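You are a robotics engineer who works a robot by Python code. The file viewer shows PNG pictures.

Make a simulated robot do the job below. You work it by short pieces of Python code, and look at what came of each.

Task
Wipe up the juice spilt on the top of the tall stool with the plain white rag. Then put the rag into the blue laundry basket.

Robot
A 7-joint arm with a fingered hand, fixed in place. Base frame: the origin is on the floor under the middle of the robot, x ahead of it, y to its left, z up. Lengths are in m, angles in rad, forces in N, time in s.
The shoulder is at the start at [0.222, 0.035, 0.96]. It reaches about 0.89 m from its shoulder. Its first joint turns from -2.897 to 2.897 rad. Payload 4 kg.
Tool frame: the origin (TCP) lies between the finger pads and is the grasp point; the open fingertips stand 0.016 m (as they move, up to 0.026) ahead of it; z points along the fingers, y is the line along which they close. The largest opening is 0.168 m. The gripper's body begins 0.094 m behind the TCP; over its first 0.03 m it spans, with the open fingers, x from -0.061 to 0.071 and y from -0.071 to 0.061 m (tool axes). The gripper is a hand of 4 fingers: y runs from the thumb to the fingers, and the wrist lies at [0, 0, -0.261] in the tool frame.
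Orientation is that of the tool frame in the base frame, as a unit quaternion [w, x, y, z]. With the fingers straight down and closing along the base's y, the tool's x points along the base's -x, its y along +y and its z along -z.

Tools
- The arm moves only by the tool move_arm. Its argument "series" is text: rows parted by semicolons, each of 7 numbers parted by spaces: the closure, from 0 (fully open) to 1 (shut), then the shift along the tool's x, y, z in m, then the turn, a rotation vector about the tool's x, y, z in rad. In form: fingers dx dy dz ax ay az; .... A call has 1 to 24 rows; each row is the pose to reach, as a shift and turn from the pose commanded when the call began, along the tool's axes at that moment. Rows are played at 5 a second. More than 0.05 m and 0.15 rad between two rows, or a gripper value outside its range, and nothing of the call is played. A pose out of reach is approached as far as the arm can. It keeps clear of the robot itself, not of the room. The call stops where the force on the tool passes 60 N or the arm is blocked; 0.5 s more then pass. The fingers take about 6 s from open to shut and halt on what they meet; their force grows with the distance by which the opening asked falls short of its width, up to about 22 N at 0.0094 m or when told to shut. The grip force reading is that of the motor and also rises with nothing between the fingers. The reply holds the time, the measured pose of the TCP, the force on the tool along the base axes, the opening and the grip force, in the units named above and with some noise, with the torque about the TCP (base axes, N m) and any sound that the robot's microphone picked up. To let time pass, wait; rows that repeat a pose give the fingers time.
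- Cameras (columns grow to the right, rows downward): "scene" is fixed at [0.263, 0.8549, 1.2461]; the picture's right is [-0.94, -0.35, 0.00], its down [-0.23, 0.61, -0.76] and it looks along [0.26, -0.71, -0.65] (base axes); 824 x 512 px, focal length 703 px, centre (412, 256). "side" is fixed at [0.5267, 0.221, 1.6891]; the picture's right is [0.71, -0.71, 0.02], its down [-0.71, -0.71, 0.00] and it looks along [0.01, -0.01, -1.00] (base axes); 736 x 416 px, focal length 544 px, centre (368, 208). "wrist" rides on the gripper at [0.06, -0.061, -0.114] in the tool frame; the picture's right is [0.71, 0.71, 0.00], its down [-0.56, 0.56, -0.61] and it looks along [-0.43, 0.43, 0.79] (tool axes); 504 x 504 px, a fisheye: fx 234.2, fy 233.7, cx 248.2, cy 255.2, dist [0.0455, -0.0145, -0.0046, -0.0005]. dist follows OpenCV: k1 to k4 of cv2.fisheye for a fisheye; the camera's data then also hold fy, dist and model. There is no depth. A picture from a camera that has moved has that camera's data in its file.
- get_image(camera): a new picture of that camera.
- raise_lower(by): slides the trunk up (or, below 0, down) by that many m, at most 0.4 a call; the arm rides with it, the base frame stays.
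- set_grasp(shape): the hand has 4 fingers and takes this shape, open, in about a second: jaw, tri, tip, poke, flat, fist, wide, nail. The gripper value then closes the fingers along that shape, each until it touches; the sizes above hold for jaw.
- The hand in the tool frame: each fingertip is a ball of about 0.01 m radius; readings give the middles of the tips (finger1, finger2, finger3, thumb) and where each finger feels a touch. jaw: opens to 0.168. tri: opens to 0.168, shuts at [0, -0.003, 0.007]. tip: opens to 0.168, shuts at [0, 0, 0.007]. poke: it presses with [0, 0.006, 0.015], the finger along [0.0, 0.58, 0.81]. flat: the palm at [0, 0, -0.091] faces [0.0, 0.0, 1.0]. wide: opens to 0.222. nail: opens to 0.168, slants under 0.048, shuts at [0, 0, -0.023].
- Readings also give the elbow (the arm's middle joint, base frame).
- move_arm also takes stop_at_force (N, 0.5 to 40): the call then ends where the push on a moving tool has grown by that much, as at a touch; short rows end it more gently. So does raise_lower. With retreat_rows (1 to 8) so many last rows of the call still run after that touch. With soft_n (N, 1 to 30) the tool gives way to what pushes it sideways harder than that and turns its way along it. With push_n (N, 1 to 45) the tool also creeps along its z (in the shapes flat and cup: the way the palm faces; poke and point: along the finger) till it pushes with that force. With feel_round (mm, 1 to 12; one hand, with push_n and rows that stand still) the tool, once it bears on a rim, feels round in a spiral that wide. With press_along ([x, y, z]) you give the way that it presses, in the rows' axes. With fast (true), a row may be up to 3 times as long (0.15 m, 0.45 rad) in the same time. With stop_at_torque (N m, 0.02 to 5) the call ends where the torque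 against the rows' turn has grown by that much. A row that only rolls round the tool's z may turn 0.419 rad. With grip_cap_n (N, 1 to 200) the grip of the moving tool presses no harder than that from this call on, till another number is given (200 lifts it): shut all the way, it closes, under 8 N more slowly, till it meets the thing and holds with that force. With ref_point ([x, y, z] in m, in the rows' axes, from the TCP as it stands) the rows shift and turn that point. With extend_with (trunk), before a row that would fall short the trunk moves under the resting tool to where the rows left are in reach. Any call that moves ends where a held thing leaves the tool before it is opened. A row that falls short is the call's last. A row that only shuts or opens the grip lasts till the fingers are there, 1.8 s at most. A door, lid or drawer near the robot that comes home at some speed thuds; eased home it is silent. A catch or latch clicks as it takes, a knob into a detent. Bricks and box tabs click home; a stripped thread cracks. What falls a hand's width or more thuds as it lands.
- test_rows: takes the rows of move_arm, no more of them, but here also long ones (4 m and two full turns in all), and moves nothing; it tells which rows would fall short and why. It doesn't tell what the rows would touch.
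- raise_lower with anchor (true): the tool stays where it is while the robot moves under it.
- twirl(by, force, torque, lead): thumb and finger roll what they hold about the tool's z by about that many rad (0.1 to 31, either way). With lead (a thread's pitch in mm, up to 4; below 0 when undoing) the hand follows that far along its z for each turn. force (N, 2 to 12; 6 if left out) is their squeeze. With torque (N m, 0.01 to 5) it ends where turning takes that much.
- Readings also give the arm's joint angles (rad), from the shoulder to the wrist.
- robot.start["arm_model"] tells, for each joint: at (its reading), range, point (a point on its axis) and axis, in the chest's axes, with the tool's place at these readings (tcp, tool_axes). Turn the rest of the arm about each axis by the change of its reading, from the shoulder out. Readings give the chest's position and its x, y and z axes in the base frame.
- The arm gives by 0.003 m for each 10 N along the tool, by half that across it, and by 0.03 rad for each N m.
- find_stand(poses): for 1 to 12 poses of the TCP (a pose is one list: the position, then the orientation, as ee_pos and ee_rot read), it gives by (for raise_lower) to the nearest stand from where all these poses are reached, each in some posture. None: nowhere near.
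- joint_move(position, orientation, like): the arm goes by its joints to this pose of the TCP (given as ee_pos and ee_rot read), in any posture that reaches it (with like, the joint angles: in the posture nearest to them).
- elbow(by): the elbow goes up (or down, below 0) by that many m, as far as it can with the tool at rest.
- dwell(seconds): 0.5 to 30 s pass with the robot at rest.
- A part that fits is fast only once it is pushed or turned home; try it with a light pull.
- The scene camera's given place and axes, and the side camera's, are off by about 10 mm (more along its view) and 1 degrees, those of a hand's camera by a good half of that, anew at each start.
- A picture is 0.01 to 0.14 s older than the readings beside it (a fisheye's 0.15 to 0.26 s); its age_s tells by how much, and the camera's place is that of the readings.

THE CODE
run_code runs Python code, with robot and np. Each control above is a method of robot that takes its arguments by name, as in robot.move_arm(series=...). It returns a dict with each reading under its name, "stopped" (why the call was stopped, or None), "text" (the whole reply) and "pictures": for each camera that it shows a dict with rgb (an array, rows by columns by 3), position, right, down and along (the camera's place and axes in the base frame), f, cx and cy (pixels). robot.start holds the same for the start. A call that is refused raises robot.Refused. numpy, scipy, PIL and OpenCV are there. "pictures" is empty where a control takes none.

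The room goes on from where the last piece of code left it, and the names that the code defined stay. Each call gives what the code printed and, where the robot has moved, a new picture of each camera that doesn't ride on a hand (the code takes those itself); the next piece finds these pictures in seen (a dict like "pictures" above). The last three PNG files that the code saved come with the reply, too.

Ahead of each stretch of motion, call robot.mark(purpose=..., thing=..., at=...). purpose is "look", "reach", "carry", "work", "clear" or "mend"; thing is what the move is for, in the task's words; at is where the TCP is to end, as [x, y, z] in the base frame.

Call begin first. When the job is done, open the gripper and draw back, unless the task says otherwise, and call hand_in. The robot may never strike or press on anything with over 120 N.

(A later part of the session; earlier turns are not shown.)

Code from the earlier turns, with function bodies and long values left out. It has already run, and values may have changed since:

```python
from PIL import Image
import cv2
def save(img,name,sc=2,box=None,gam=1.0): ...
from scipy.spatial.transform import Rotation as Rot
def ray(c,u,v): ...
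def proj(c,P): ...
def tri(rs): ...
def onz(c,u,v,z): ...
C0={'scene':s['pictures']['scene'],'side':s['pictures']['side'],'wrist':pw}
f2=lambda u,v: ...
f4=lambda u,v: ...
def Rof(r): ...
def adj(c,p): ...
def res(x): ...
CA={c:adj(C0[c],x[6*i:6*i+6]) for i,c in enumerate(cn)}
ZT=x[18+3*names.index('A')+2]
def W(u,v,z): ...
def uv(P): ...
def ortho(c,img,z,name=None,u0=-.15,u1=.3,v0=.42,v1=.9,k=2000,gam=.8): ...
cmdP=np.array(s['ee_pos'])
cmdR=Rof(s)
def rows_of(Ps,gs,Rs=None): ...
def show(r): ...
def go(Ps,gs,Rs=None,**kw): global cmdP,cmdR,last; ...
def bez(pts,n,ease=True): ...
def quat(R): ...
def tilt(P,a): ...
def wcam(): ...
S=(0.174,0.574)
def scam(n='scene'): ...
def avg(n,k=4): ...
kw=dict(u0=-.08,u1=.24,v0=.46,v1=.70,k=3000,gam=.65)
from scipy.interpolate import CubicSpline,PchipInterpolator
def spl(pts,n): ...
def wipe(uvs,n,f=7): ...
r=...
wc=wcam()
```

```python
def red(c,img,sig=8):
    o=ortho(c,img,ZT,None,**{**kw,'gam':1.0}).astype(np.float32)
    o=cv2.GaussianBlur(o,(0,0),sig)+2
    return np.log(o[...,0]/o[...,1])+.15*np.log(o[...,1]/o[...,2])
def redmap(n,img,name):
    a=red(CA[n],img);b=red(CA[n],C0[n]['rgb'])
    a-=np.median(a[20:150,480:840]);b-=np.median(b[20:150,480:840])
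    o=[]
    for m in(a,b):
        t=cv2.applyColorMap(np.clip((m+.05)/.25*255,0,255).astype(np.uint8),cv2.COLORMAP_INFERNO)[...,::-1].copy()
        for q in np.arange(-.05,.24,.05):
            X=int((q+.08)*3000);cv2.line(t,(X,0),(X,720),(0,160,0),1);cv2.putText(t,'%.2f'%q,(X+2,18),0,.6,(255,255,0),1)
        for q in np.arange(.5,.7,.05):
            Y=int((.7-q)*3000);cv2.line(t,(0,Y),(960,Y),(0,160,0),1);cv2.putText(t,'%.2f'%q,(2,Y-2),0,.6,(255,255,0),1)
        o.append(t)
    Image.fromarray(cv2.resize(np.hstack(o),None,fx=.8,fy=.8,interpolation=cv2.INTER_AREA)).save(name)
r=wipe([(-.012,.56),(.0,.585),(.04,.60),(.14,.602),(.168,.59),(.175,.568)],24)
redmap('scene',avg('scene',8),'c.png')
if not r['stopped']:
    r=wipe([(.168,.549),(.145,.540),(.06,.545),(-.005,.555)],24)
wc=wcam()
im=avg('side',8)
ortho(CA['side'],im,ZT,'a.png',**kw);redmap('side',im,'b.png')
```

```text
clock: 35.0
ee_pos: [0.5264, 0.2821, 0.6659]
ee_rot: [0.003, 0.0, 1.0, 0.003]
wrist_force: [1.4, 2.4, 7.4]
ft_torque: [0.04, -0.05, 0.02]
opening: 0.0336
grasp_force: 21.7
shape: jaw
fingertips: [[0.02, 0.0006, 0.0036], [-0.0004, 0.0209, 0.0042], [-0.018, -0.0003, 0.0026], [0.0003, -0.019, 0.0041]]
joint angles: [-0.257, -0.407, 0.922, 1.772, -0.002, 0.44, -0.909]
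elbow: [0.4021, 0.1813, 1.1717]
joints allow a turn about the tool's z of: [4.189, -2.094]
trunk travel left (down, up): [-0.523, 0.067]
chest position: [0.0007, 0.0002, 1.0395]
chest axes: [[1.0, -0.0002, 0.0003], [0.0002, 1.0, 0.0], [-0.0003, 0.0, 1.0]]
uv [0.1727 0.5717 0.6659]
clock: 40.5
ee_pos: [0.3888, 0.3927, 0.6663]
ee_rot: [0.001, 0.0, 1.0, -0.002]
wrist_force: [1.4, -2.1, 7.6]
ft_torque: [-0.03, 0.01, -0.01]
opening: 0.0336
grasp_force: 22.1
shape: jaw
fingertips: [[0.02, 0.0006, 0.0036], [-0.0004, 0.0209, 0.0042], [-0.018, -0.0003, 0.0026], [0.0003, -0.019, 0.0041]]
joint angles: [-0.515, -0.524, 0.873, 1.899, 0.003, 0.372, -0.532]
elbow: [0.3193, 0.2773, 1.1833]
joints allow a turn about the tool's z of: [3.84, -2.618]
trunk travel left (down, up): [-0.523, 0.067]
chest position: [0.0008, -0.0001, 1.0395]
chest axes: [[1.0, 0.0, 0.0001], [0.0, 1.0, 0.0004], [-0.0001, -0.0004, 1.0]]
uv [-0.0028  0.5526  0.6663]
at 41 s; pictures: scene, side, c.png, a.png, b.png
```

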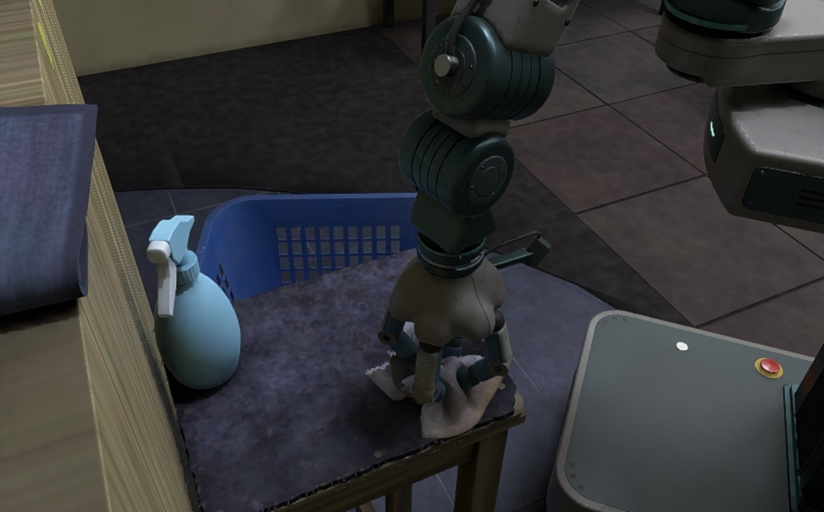

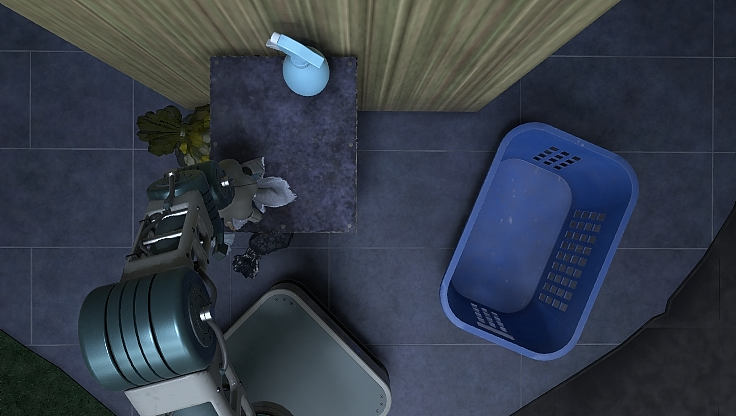

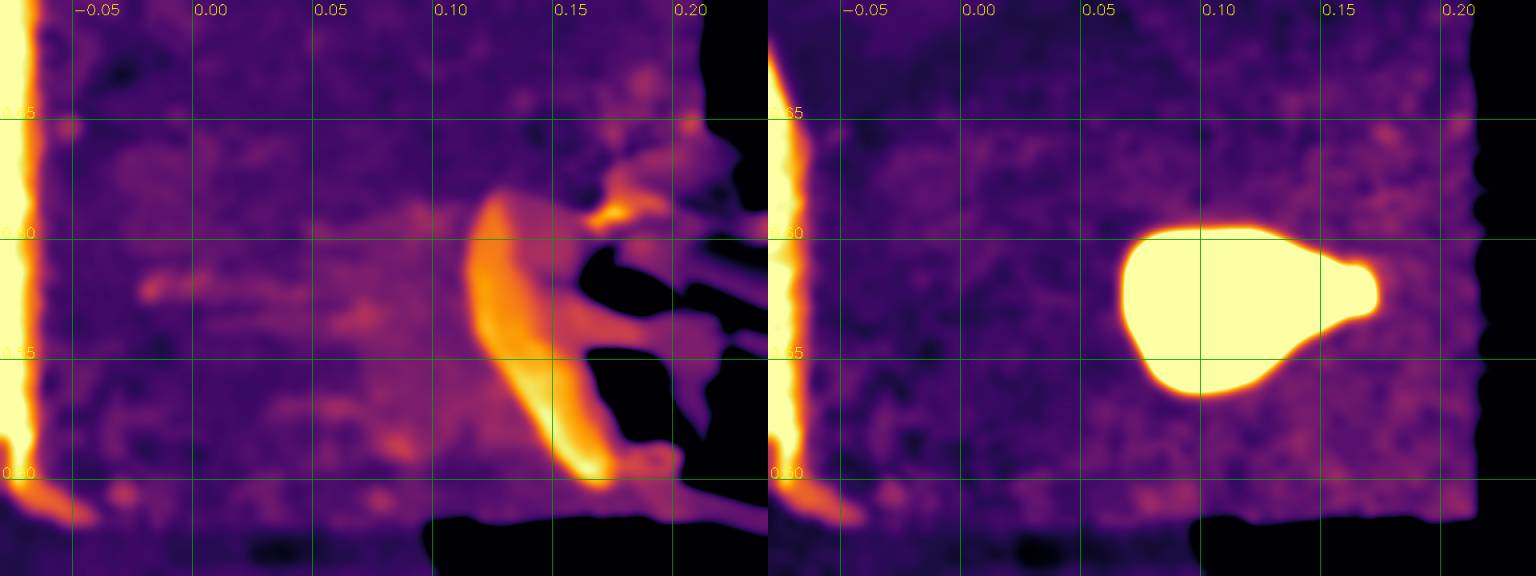

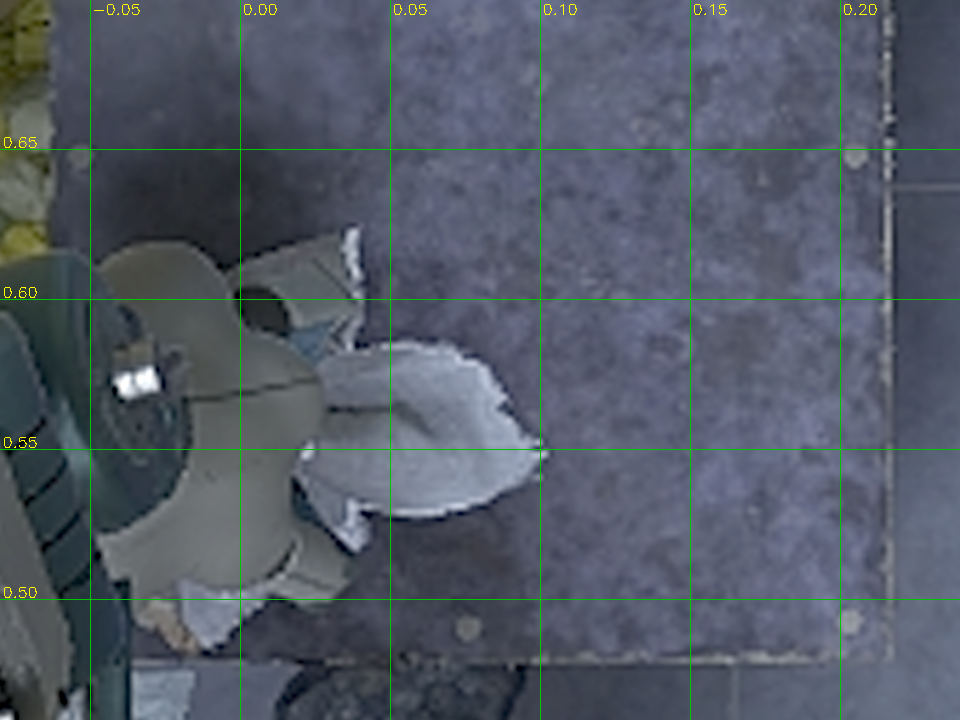

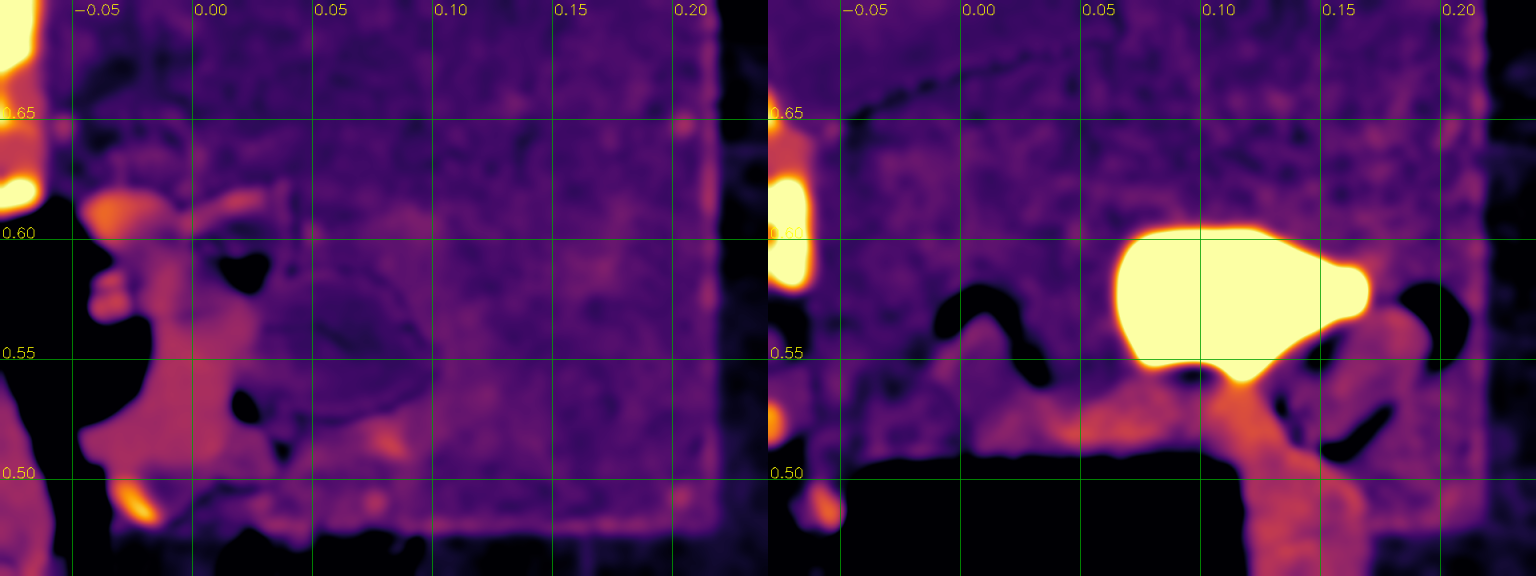

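```python
r=wipe([(-.016,.568),(-.008,.584),(.03,.587),(.10,.592),(.128,.58),(.135,.555)],24,8)
if not r['stopped']: r=wipe([(.128,.534),(.105,.522),(.04,.524),(.0,.536),(-.012,.558)],24,8)
im=avg('side',8);redmap('side',im,'b.png')
if not r['stopped']: r=wipe([(-.005,.572),(.03,.572),(.10,.562),(.175,.56)],24,8)
im=avg('scene',10)
redmap('scene',im,'c.png');ortho(CA['scene'],im,ZT,'a.png',**kw);
```

```text
clock: 45.8
ee_pos: [0.4884, 0.2982, 0.6653]
ee_rot: [0.003, 0.0, 1.0, 0.003]
wrist_force: [1.8, 2.1, 7.1]
ft_torque: [0.0, 0.02, -0.01]
opening: 0.0336
grasp_force: 21.8
shape: jaw
fingertips: [[0.02, 0.0006, 0.0036], [-0.0004, 0.0209, 0.0042], [-0.018, -0.0003, 0.0026], [0.0003, -0.019, 0.0041]]
joint angles: [-0.305, -0.44, 0.881, 1.876, 0.0, 0.377, -0.827]
elbow: [0.3828, 0.2034, 1.1794]
joints allow a turn about the tool's z of: [4.189, -2.269]
trunk travel left (down, up): [-0.523, 0.067]
chest position: [0.0006, 0.0002, 1.0395]
chest axes: [[1.0, -0.0002, 0.0003], [0.0002, 1.0, 0.0001], [-0.0003, -0.0001, 1.0]]
uv [0.1345 0.5562 0.6653]
clock: 51.0
ee_pos: [0.384, 0.4009, 0.6653]
ee_rot: [-0.001, -0.001, 1.0, -0.003]
wrist_force: [-0.9, -3.2, 9.4]
ft_torque: [-0.07, 0.02, 0.07]
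opening: 0.0336
grasp_force: 22.1
shape: jaw
fingertips: [[0.02, 0.0006, 0.0036], [-0.0004, 0.0209, 0.0042], [-0.018, -0.0003, 0.0026], [0.0003, -0.019, 0.0041]]
joint angles: [-0.541, -0.508, 0.883, 1.876, 0.0, 0.389, -0.522]
elbow: [0.3132, 0.2815, 1.1765]
joints allow a turn about the tool's z of: [3.84, -2.618]
trunk travel left (down, up): [-0.523, 0.067]
chest position: [0.0005, -0.0001, 1.0395]
chest axes: [[1.0, 0.0002, 0.0004], [-0.0002, 1.0, 0.0003], [-0.0004, -0.0003, 1.0]]
uv [-0.012   0.555   0.6653]
clock: 56.3
ee_pos: [0.5185, 0.2753, 0.6656]
ee_rot: [-0.001, -0.002, 1.0, 0.001]
wrist_force: [-3.0, 1.9, 8.9]
ft_torque: [0.06, 0.01, -0.03]
opening: 0.0336
grasp_force: 22.0
shape: jaw
fingertips: [[0.02, 0.0006, 0.0036], [-0.0004, 0.0209, 0.0042], [-0.018, -0.0003, 0.0026], [0.0003, -0.019, 0.0041]]
joint angles: [-0.26, -0.4, 0.906, 1.813, -0.003, 0.422, -0.913]
elbow: [0.4022, 0.1848, 1.1734]
joints allow a turn about the tool's z of: [4.189, -2.094]
trunk travel left (down, up): [-0.523, 0.067]
chest position: [0.0004, 0.0002, 1.0395]
chest axes: [[1.0, 0.0, 0.0006], [0.0, 1.0, 0.0], [-0.0006, 0.0, 1.0]]
uv [0.172  0.5613 0.6656]
at 56 s; pictures: scene, side, b.png, c.png, a.png
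```

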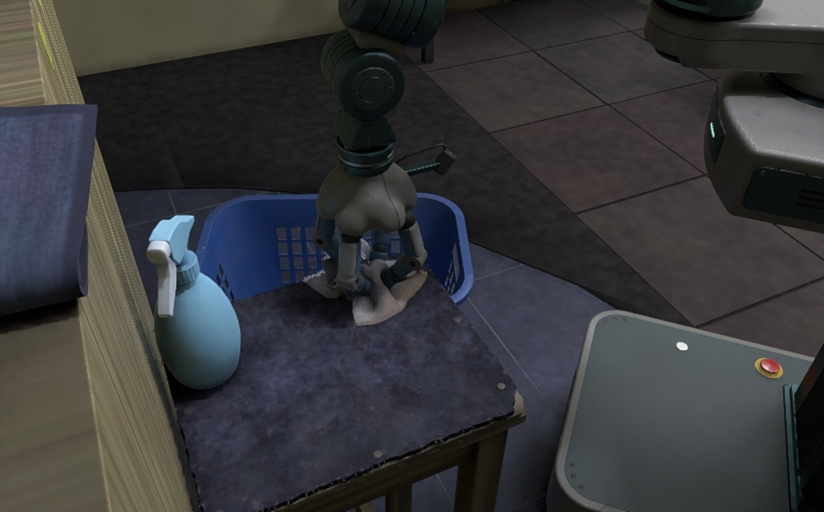

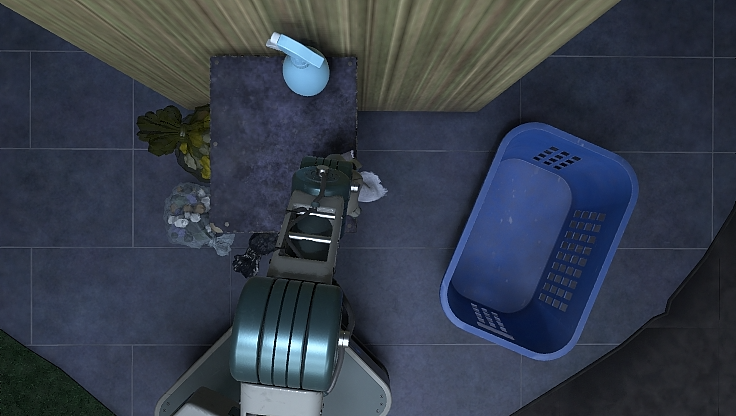

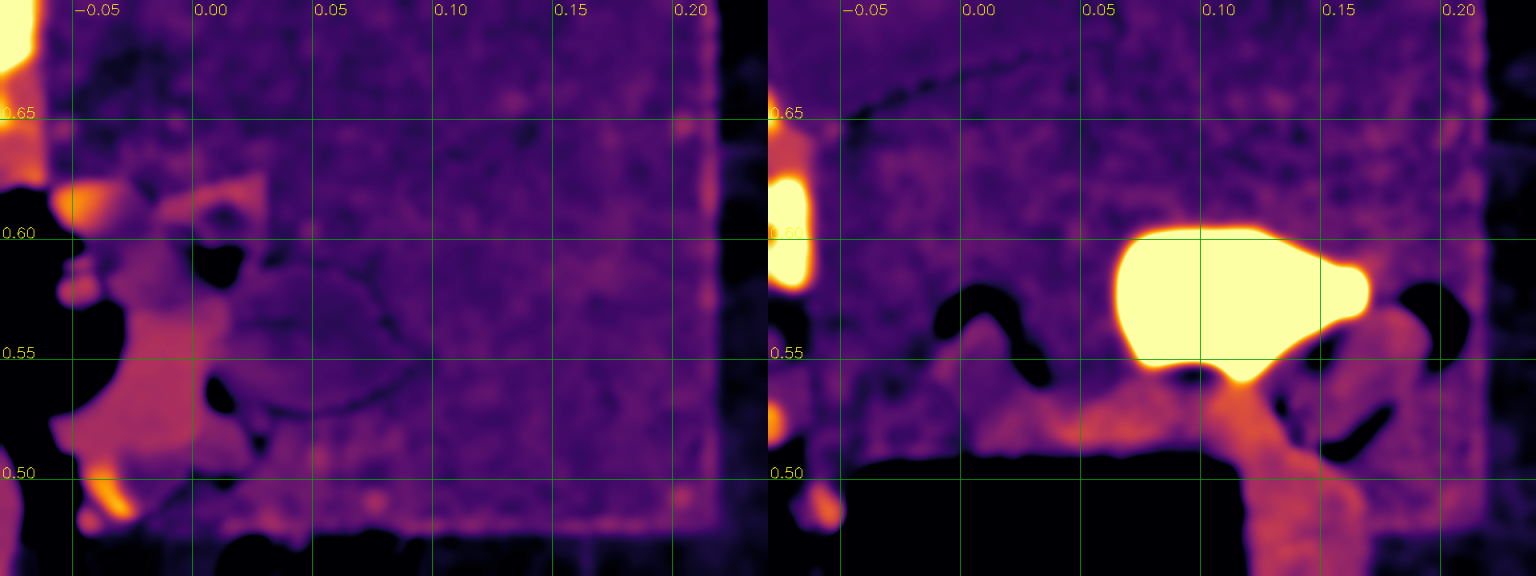

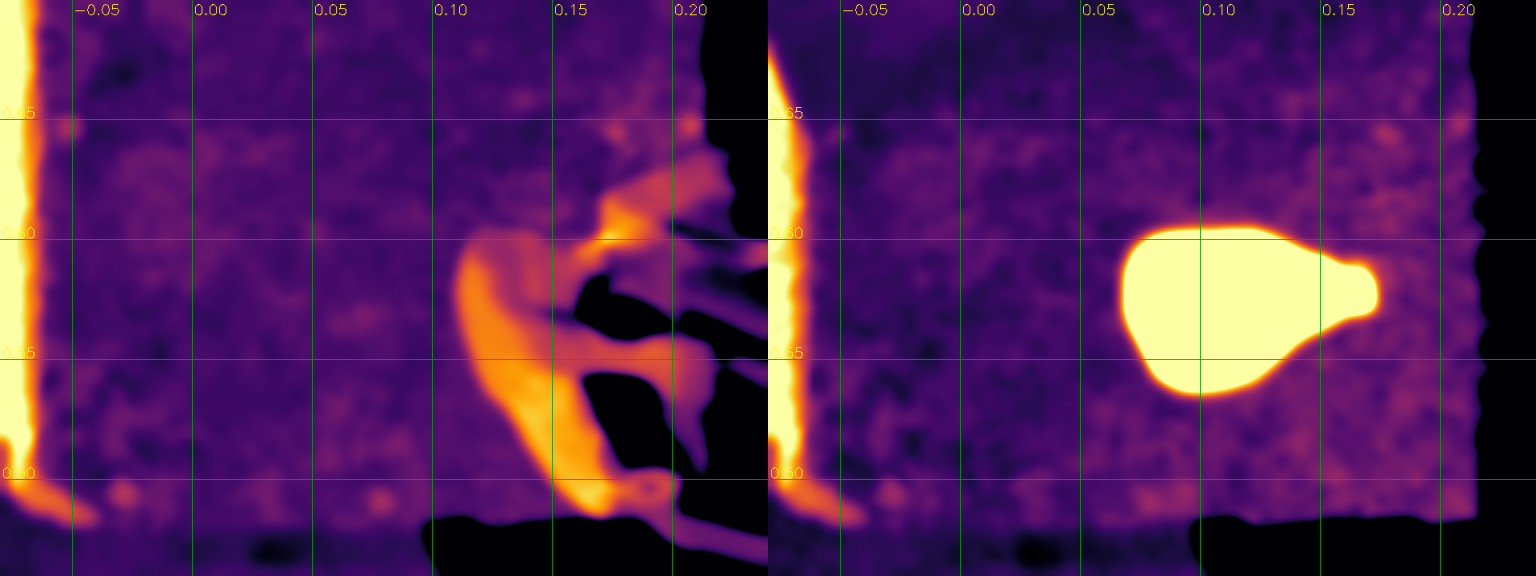

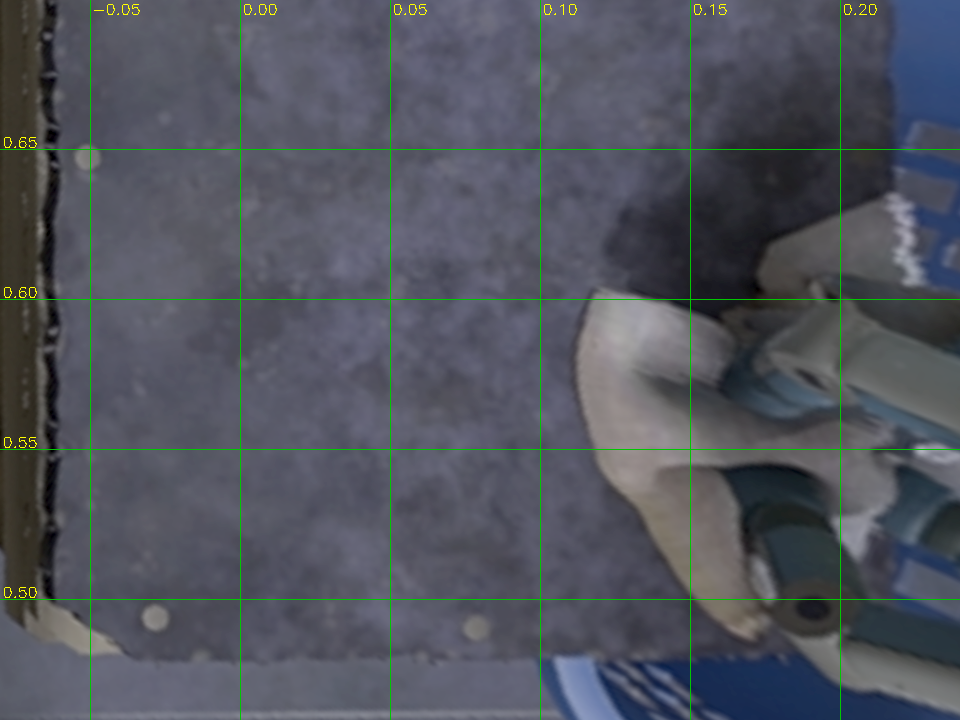

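```python
from scipy.spatial.transform import Slerp
def carry(P,a,n=22):
    P=np.array(P)
    path=bez([cmdP,cmdP+[0,0,.15],[.66,.05,.80],[P[0],P[1],.76],P],n)
    sl=Slerp([0,1],Rot.from_matrix([cmdR,tilt(P,a)]))
    t=np.clip((np.arange(1,n+1)/n-.35)/.65,0,1);t=t*t*(3-2*t)
    return path,sl(t).as_matrix()
for P in([.74,-.21,.50],[.74,-.21,.48],[.72,-.22,.48],[.72,-.22,.50],[.71,-.225,.48]):
    for a in(.3,.4,.5):
        p,Rs=carry(P,a)
        print(P,a,robot.test_rows(series=rows_of(p,1.,Rs))['text'][:200].replace('\n',' | '))
print(np.linalg.norm(np.diff(p,axis=0),axis=1).max())
```

```text
[0.74, -0.21, 0.5] 0.3 every row is in reach | fingertips at the last pose, as now bent (base frame): [[0.722, -0.212, 0.489], [0.742, -0.191, 0.491], [0.758, -0.212, 0.5], [0.741, -0.231, 0.495]]
[0.74, -0.21, 0.5] 0.4 every row is in reach | fingertips at the last pose, as now bent (base frame): [[0.723, -0.212, 0.487], [0.743, -0.191, 0.491], [0.758, -0.212, 0.502], [0.742, -0.231, 0.496]]
[0.74, -0.21, 0.5] 0.5 every row is in reach | fingertips at the last pose, as now bent (base frame): [[0.724, -0.213, 0.485], [0.743, -0.191, 0.491], [0.757, -0.211, 0.504], [0.742, -0.231, 0.496]]
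[0.74, -0.21, 0.48] 0.3 would fall short: row 21, 22 (row 21: the arm can't take that pose from this posture; short by 0.006 m and 0.0 rad; the last pose is in reach with the trunk moved by -0.05 m; with extend_with the robo
[0.74, -0.21, 0.48] 0.4 every row is in reach | fingertips at the last pose, as now bent (base frame): [[0.723, -0.212, 0.467], [0.743, -0.191, 0.471], [0.758, -0.212, 0.482], [0.742, -0.231, 0.476]]
[0.74, -0.21, 0.48] 0.5 every row is in reach | fingertips at the last pose, as now bent (base frame): [[0.724, -0.213, 0.465], [0.743, -0.191, 0.471], [0.757, -0.211, 0.484], [0.742, -0.231, 0.476]]
[0.72, -0.22, 0.48] 0.3 every row is in reach | fingertips at the last pose, as now bent (base frame): [[0.702, -0.222, 0.469], [0.722, -0.201, 0.471], [0.738, -0.222, 0.48], [0.721, -0.241, 0.475]]
[0.72, -0.22, 0.48] 0.4 every row is in reach | fingertips at the last pose, as now bent (base frame): [[0.703, -0.222, 0.467], [0.723, -0.201, 0.471], [0.738, -0.222, 0.482], [0.722, -0.241, 0.476]]
[0.72, -0.22, 0.48] 0.5 every row is in reach | fingertips at the last pose, as now bent (base frame): [[0.704, -0.223, 0.465], [0.723, -0.202, 0.47], [0.737, -0.221, 0.483], [0.722, -0.241, 0.476]]
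[0.72, -0.22, 0.5] 0.3 every row is in reach | fingertips at the last pose, as now bent (base frame): [[0.702, -0.222, 0.489], [0.722, -0.201, 0.491], [0.738, -0.222, 0.5], [0.721, -0.241, 0.495]]
[0.72, -0.22, 0.5] 0.4 every row is in reach | fingertips at the last pose, as now bent (base frame): [[0.703, -0.222, 0.487], [0.723, -0.201, 0.491], [0.738, -0.222, 0.502], [0.722, -0.241, 0.496]]
[0.72, -0.22, 0.5] 0.5 every row is in reach | fingertips at the last pose, as now bent (base frame): [[0.704, -0.223, 0.485], [0.723, -0.202, 0.49], [0.737, -0.221, 0.503], [0.722, -0.241, 0.496]]
[0.71, -0.225, 0.48] 0.3 every row is in reach | fingertips at the last pose, as now bent (base frame): [[0.692, -0.227, 0.469], [0.712, -0.206, 0.471], [0.728, -0.227, 0.48], [0.711, -0.246, 0.475]]
[0.71, -0.225, 0.48] 0.4 every row is in reach | fingertips at the last pose, as now bent (base frame): [[0.693, -0.228, 0.467], [0.713, -0.206, 0.471], [0.728, -0.227, 0.482], [0.712, -0.246, 0.476]]
[0.71, -0.225, 0.48] 0.5 every row is in reach | fingertips at the last pose, as now bent (base frame): [[0.694, -0.228, 0.465], [0.713, -0.207, 0.47], [0.727, -0.226, 0.483], [0.712, -0.246, 0.477]]
0.047832377702114674
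at 56 s; pictures: scene, side
```

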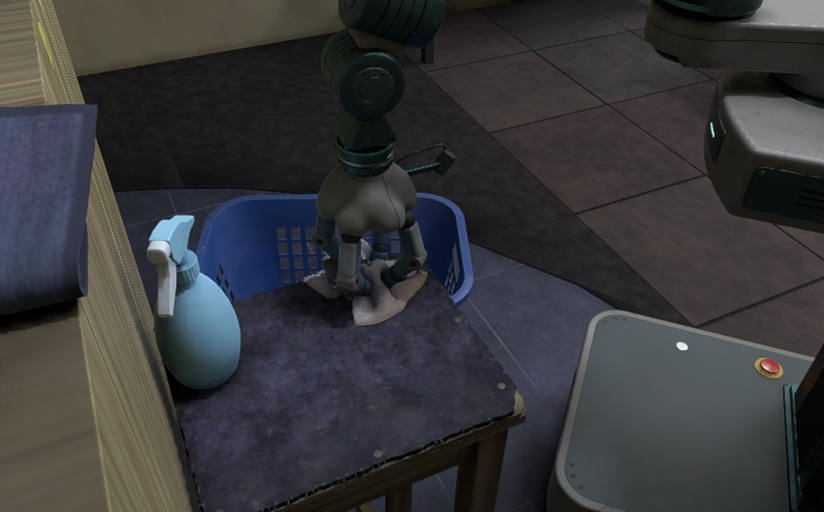

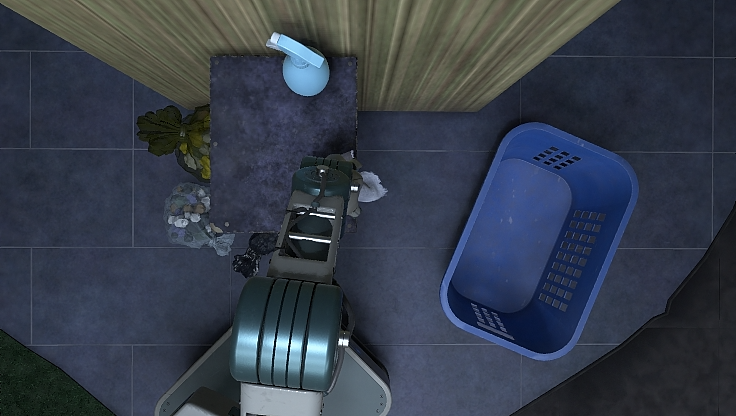

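```python
PB=[.735,-.21,.485]
p,Rs=carry(PB,.4,24)
robot.mark(purpose='carry',thing='plain white rag',at=[.735,-.21,.085])
r=go(p,1.,Rs)
kw=dict(u0=-.08,u1=.24,v0=.46,v1=.70,k=3000,gam=.65)
redmap('scene',avg('scene',10),'c.png');redmap('side',avg('side',10),'b.png')
wc=wcam();save(wc['rgb'],'w.png',2,gam=.85)
```

```text
clock: 61.6
ee_pos: [0.735, -0.2117, 0.4824]
ee_rot: [0.186, -0.002, 0.981, -0.059]
wrist_force: [0.9, 0.5, -0.8]
ft_torque: [0.03, 0.03, -0.03]
opening: 0.0328
grasp_force: 21.6
shape: jaw
fingertips: [[0.02, 0.0006, 0.0036], [-0.0004, 0.0209, 0.0042], [-0.0185, 0.0003, 0.0031], [0.0003, -0.019, 0.0041]]
joint angles: [0.346, -0.059, 1.857, 0.642, 0.007, 0.246, -1.862]
elbow: [0.4484, -0.1212, 0.9296]
joints allow a turn about the tool's z of: [4.887, -1.222]
trunk travel left (down, up): [-0.523, 0.067]
chest position: [0.0009, 0.0001, 1.0395]
chest axes: [[1.0, 0.0, 0.0], [0.0, 1.0, 0.0001], [0.0, -0.0001, 1.0]]
uv [0.6694 0.37   0.4824]
at 62 s; pictures: scene, side, c.png, b.png, w.png
```

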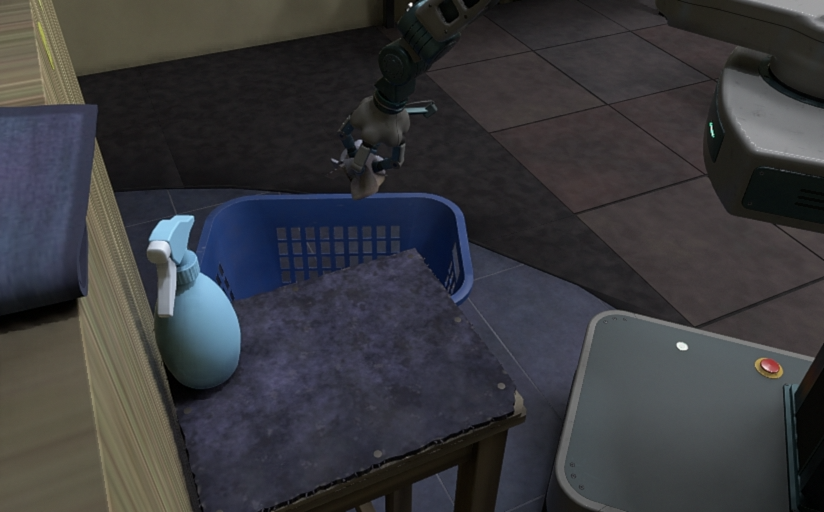

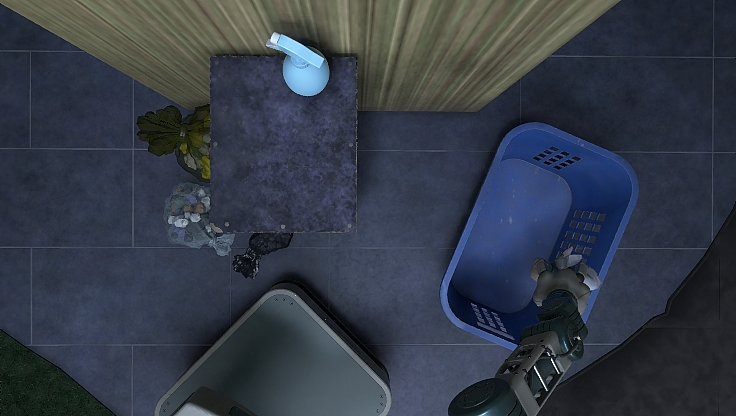

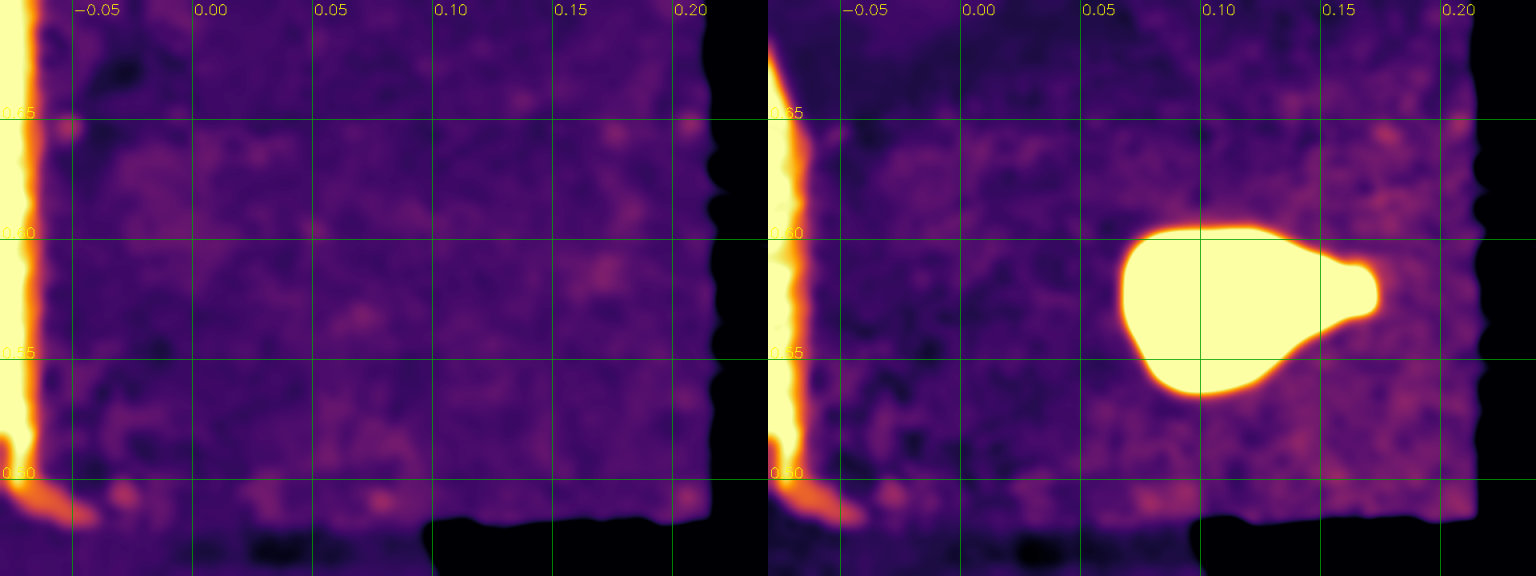

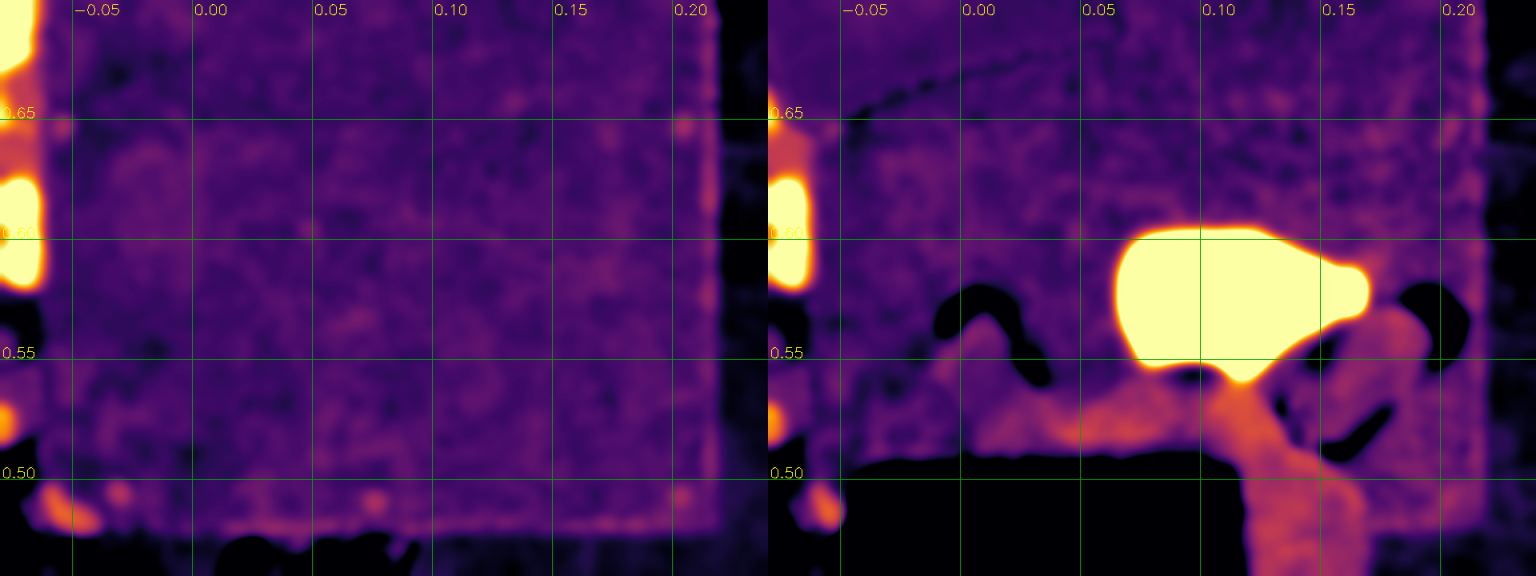

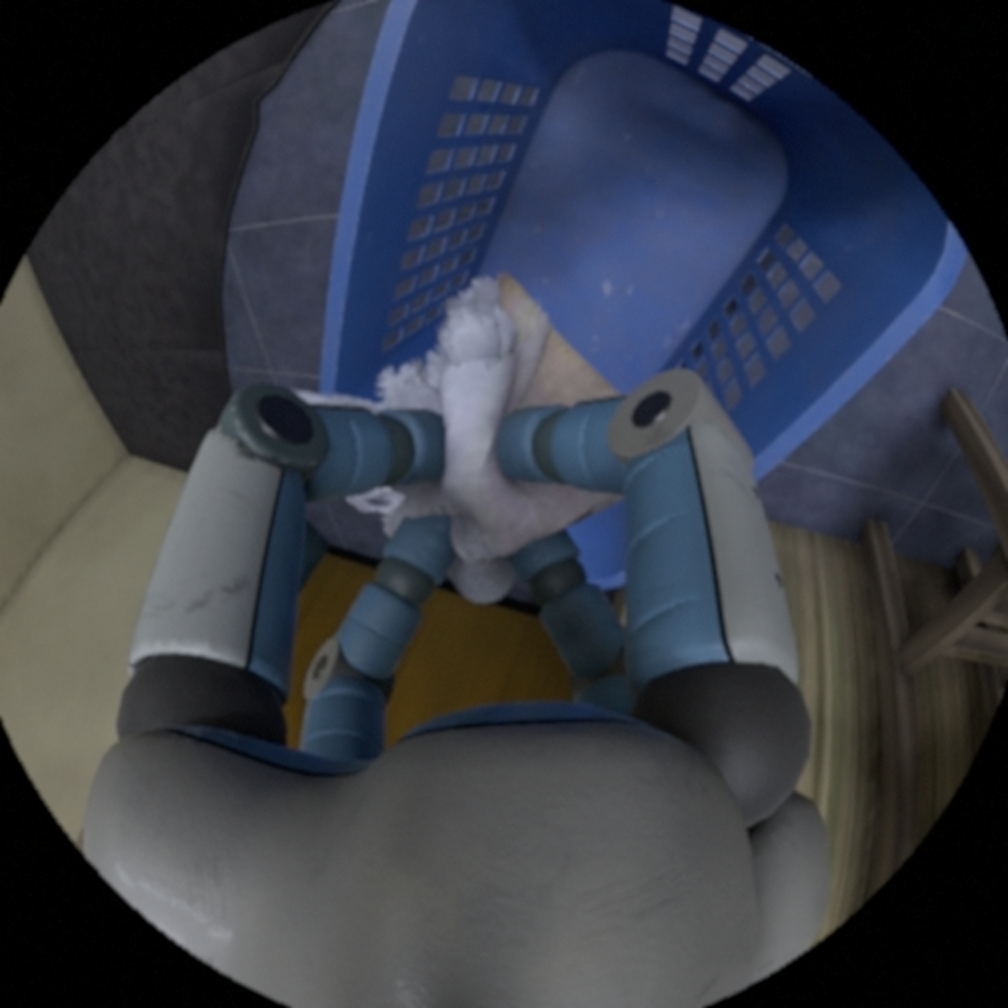

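```python
print('cam',wc['position'],'wrist',np.array(r['ee_pos'])-.261*Rof(r)[:,2])
print('bottom',np.array([onz(wc,*f2(a,b),.01) for a,b in[(490,250),(545,110),(610,52),(700,80),(775,135),(780,205),(670,355)]]))
print('rim',np.array([onz(wc,*f2(a,b),.25) for a,b in[(335,380),(360,200),(412,10),(948,250),(870,350),(760,455)]]))
```

```text
cam [ 0.6354 -0.2535  0.5721] wrist [ 0.6397 -0.1817  0.7235]
bottom [[ 0.92   -0.2821  0.01  ]
 [ 0.7439 -0.357   0.01  ]
 [ 0.6448 -0.3584  0.01  ]
 [ 0.5945 -0.2785  0.01  ]
 [ 0.5674 -0.1892  0.01  ]
 [ 0.609  -0.1226  0.01  ]
 [ 0.8272 -0.0329  0.01  ]]
rim [[ 1.0263 -0.2967  0.25  ]
 [ 0.8445 -0.3735  0.25  ]
 [ 0.701  -0.4312  0.25  ]
 [ 0.5259 -0.1007  0.25  ]
 [ 0.6123 -0.0584  0.25  ]
 [ 0.7299 -0.0111  0.25  ]]
at 62 s; pictures: none, as the robot has not moved
```

```python
robot.mark(purpose='carry',thing='plain white rag',at=[.735,-.21,.085])
r=robot.raise_lower(by=-.4);show(r);cmdP=np.array(r['ee_pos'])
wc=wcam();save(wc['rgb'],'w.png',2,gam=.85)
```

```text
clock: 67.0
ee_pos: [0.7356, -0.2104, 0.0819]
ee_rot: [0.188, -0.001, 0.98, -0.059]
wrist_force: [0.0, -0.4, -1.9]
ft_torque: [0.02, 0.06, 0.03]
opening: 0.0328
grasp_force: 22.2
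shape: jaw
fingertips: [[0.02, 0.0006, 0.0036], [-0.0004, 0.0209, 0.0042], [-0.0185, 0.0003, 0.0031], [0.0003, -0.019, 0.0041]]
joint angles: [0.346, -0.059, 1.852, 0.649, 0.009, 0.244, -1.861]
elbow: [0.4487, -0.1235, 0.5317]
trunk travel left (down, up): [-0.123, 0.467]
chest position: [0.0003, 0.0003, 0.6388]
chest axes: [[1.0, 0.0, -0.0001], [0.0, 1.0, 0.0], [0.0001, 0.0, 1.0]]
uv [0.6689 0.3714 0.0819]
at 67 s; pictures: scene, side, w.png
```

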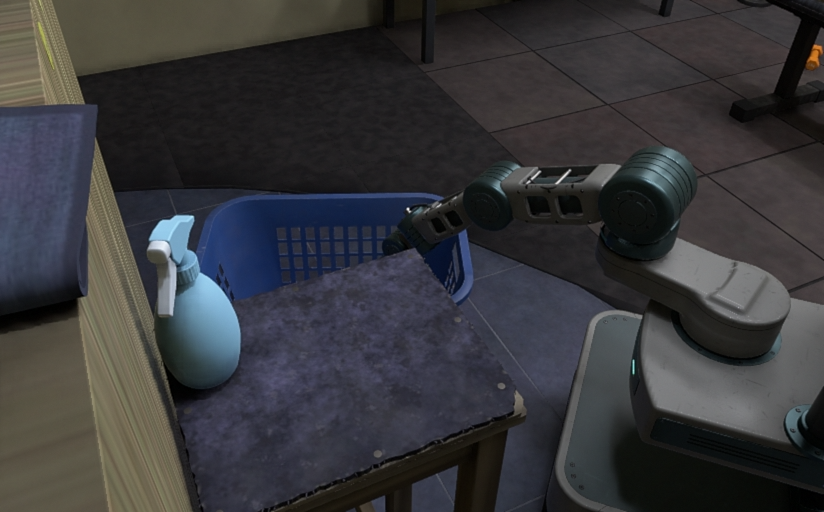

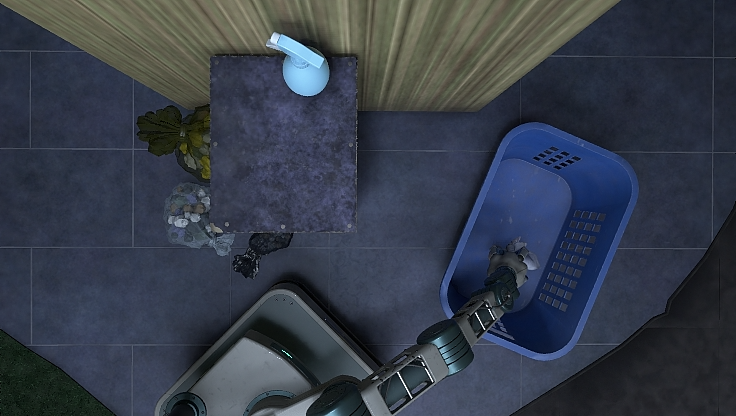

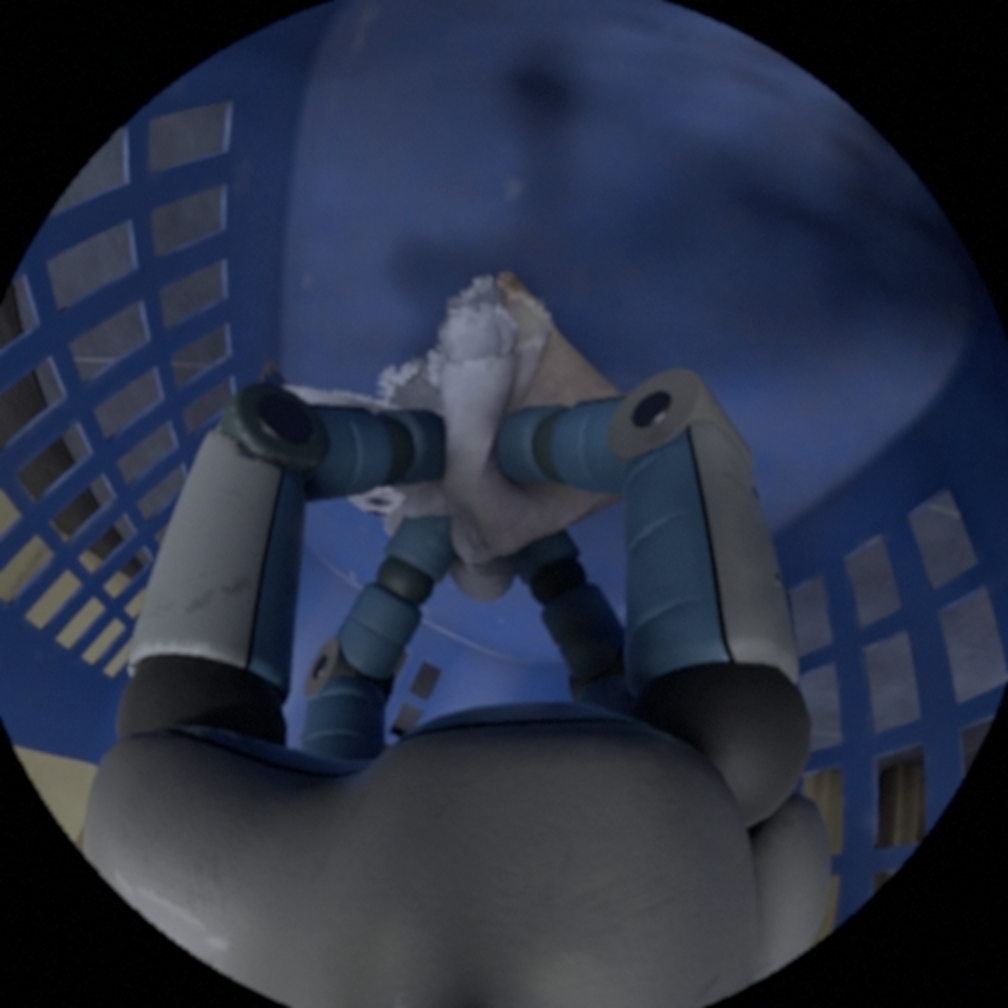

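```python
robot.mark(purpose='clear',thing='plain white rag',at=[.68,-.195,.43])
r=go([cmdP]*2,[.55,.3])
wc=wcam();save(wc['rgb'],'w.png',2,gam=.85)
pu=bez([cmdP,cmdP+[-.02,.005,.12],[.68,-.195,.43]],13)
print(robot.test_rows(series=rows_of(pu,0.))['text'])
```

```text
clock: 68.7
ee_pos: [0.7357, -0.2104, 0.0816]
ee_rot: [0.189, -0.001, 0.98, -0.06]
wrist_force: [-0.7, -0.1, -0.1]
mean force: [-0.1, 0.05, -0.11]
ft_torque: [0.0, 0.03, -0.05]
opening: 0.1172
grasp_force: 0.0
shape: jaw
fingertips: [[0.0683, -0.0002, 0.0072], [-0.0005, 0.0681, 0.0069], [-0.0676, 0.0003, 0.007], [-0.0007, -0.0682, 0.0071]]
joint angles: [0.346, -0.061, 1.854, 0.649, 0.009, 0.241, -1.861]
elbow: [0.4477, -0.1219, 0.5333]
joints allow a turn about the tool's z of: [4.887, -1.222]
trunk travel left (down, up): [-0.123, 0.467]
chest position: [0.0002, 0.0003, 0.6389]
chest axes: [[1.0, 0.0, -0.0001], [0.0, 1.0, 0.0], [0.0001, 0.0, 1.0]]
uv [0.669  0.3714 0.0816]
every row is in reach
fingertips at the last pose, as now bent (base frame): [[0.62, -0.198, 0.399], [0.685, -0.129, 0.416], [0.745, -0.195, 0.449], [0.681, -0.264, 0.432]]
at 69 s; pictures: scene, side, w.png
```

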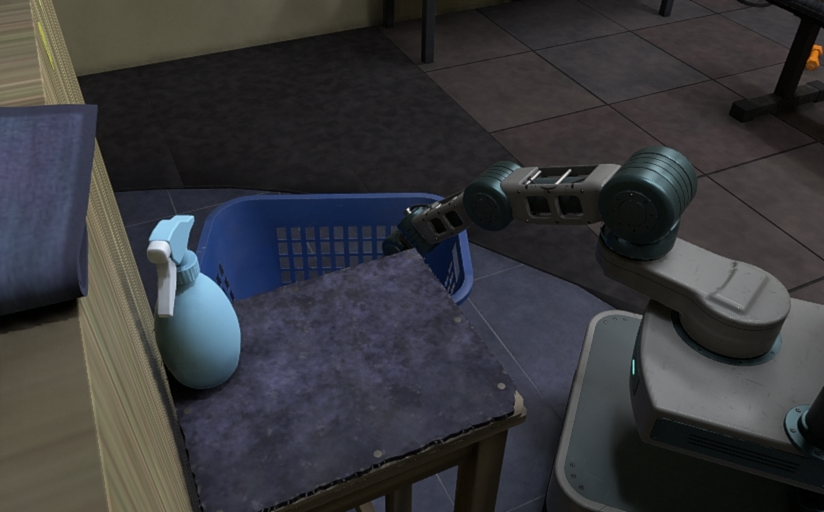

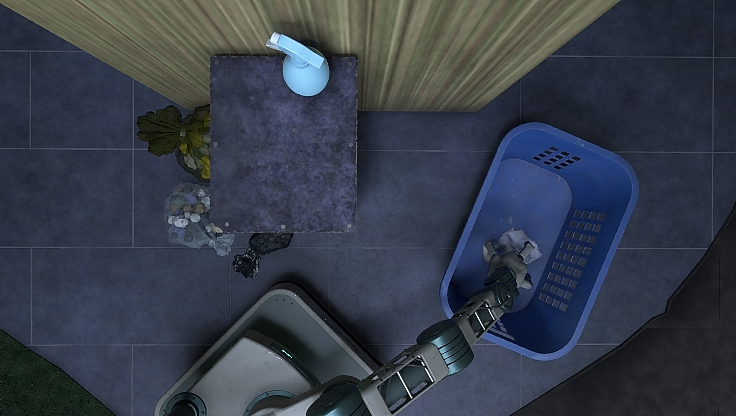

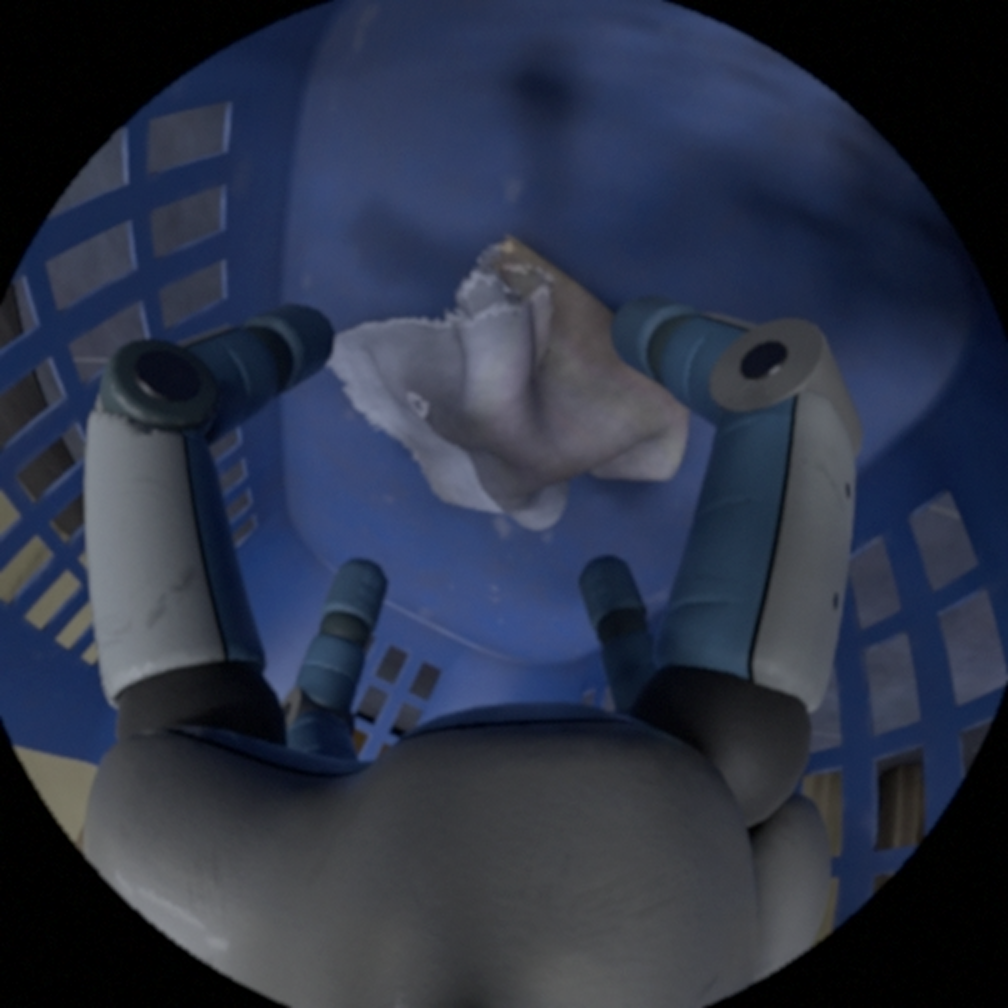

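```python
robot.mark(purpose='clear',thing='plain white rag',at=[.68,-.195,.43])
r=go(pu,[max(0,.3-.03*(i+1)) for i in range(13)])
wc=wcam();save(wc['rgb'],'w.png',2,gam=.85)
save(avg('side',4),'a.png',2,gam=.75)
```

```text
clock: 71.8
ee_pos: [0.6818, -0.1963, 0.4308]
ee_rot: [0.189, -0.001, 0.98, -0.06]
wrist_force: [0.0, 0.2, 1.1]
ft_torque: [-0.01, 0.02, -0.02]
opening: 0.1679
grasp_force: 0.1
shape: jaw
fingertips: [[0.0943, 0.0, 0.0075], [0.0001, 0.0941, 0.0065], [-0.0937, -0.0002, 0.0075], [-0.0002, -0.0939, 0.0073]]
joint angles: [0.421, -0.166, 0.51, 1.857, 0.023, 0.375, -1.838]
elbow: [0.3653, -0.1096, 0.8509]
joints allow a turn about the tool's z of: [5.061, -1.222]
trunk travel left (down, up): [-0.123, 0.467]
chest position: [0.0003, 0.0003, 0.6389]
chest axes: [[1.0, 0.0, -0.0001], [0.0, 1.0, 0.0], [0.0001, 0.0, 1.0]]
uv [0.6209 0.3433 0.4308]
at 72 s; pictures: scene, side, w.png, a.png
```

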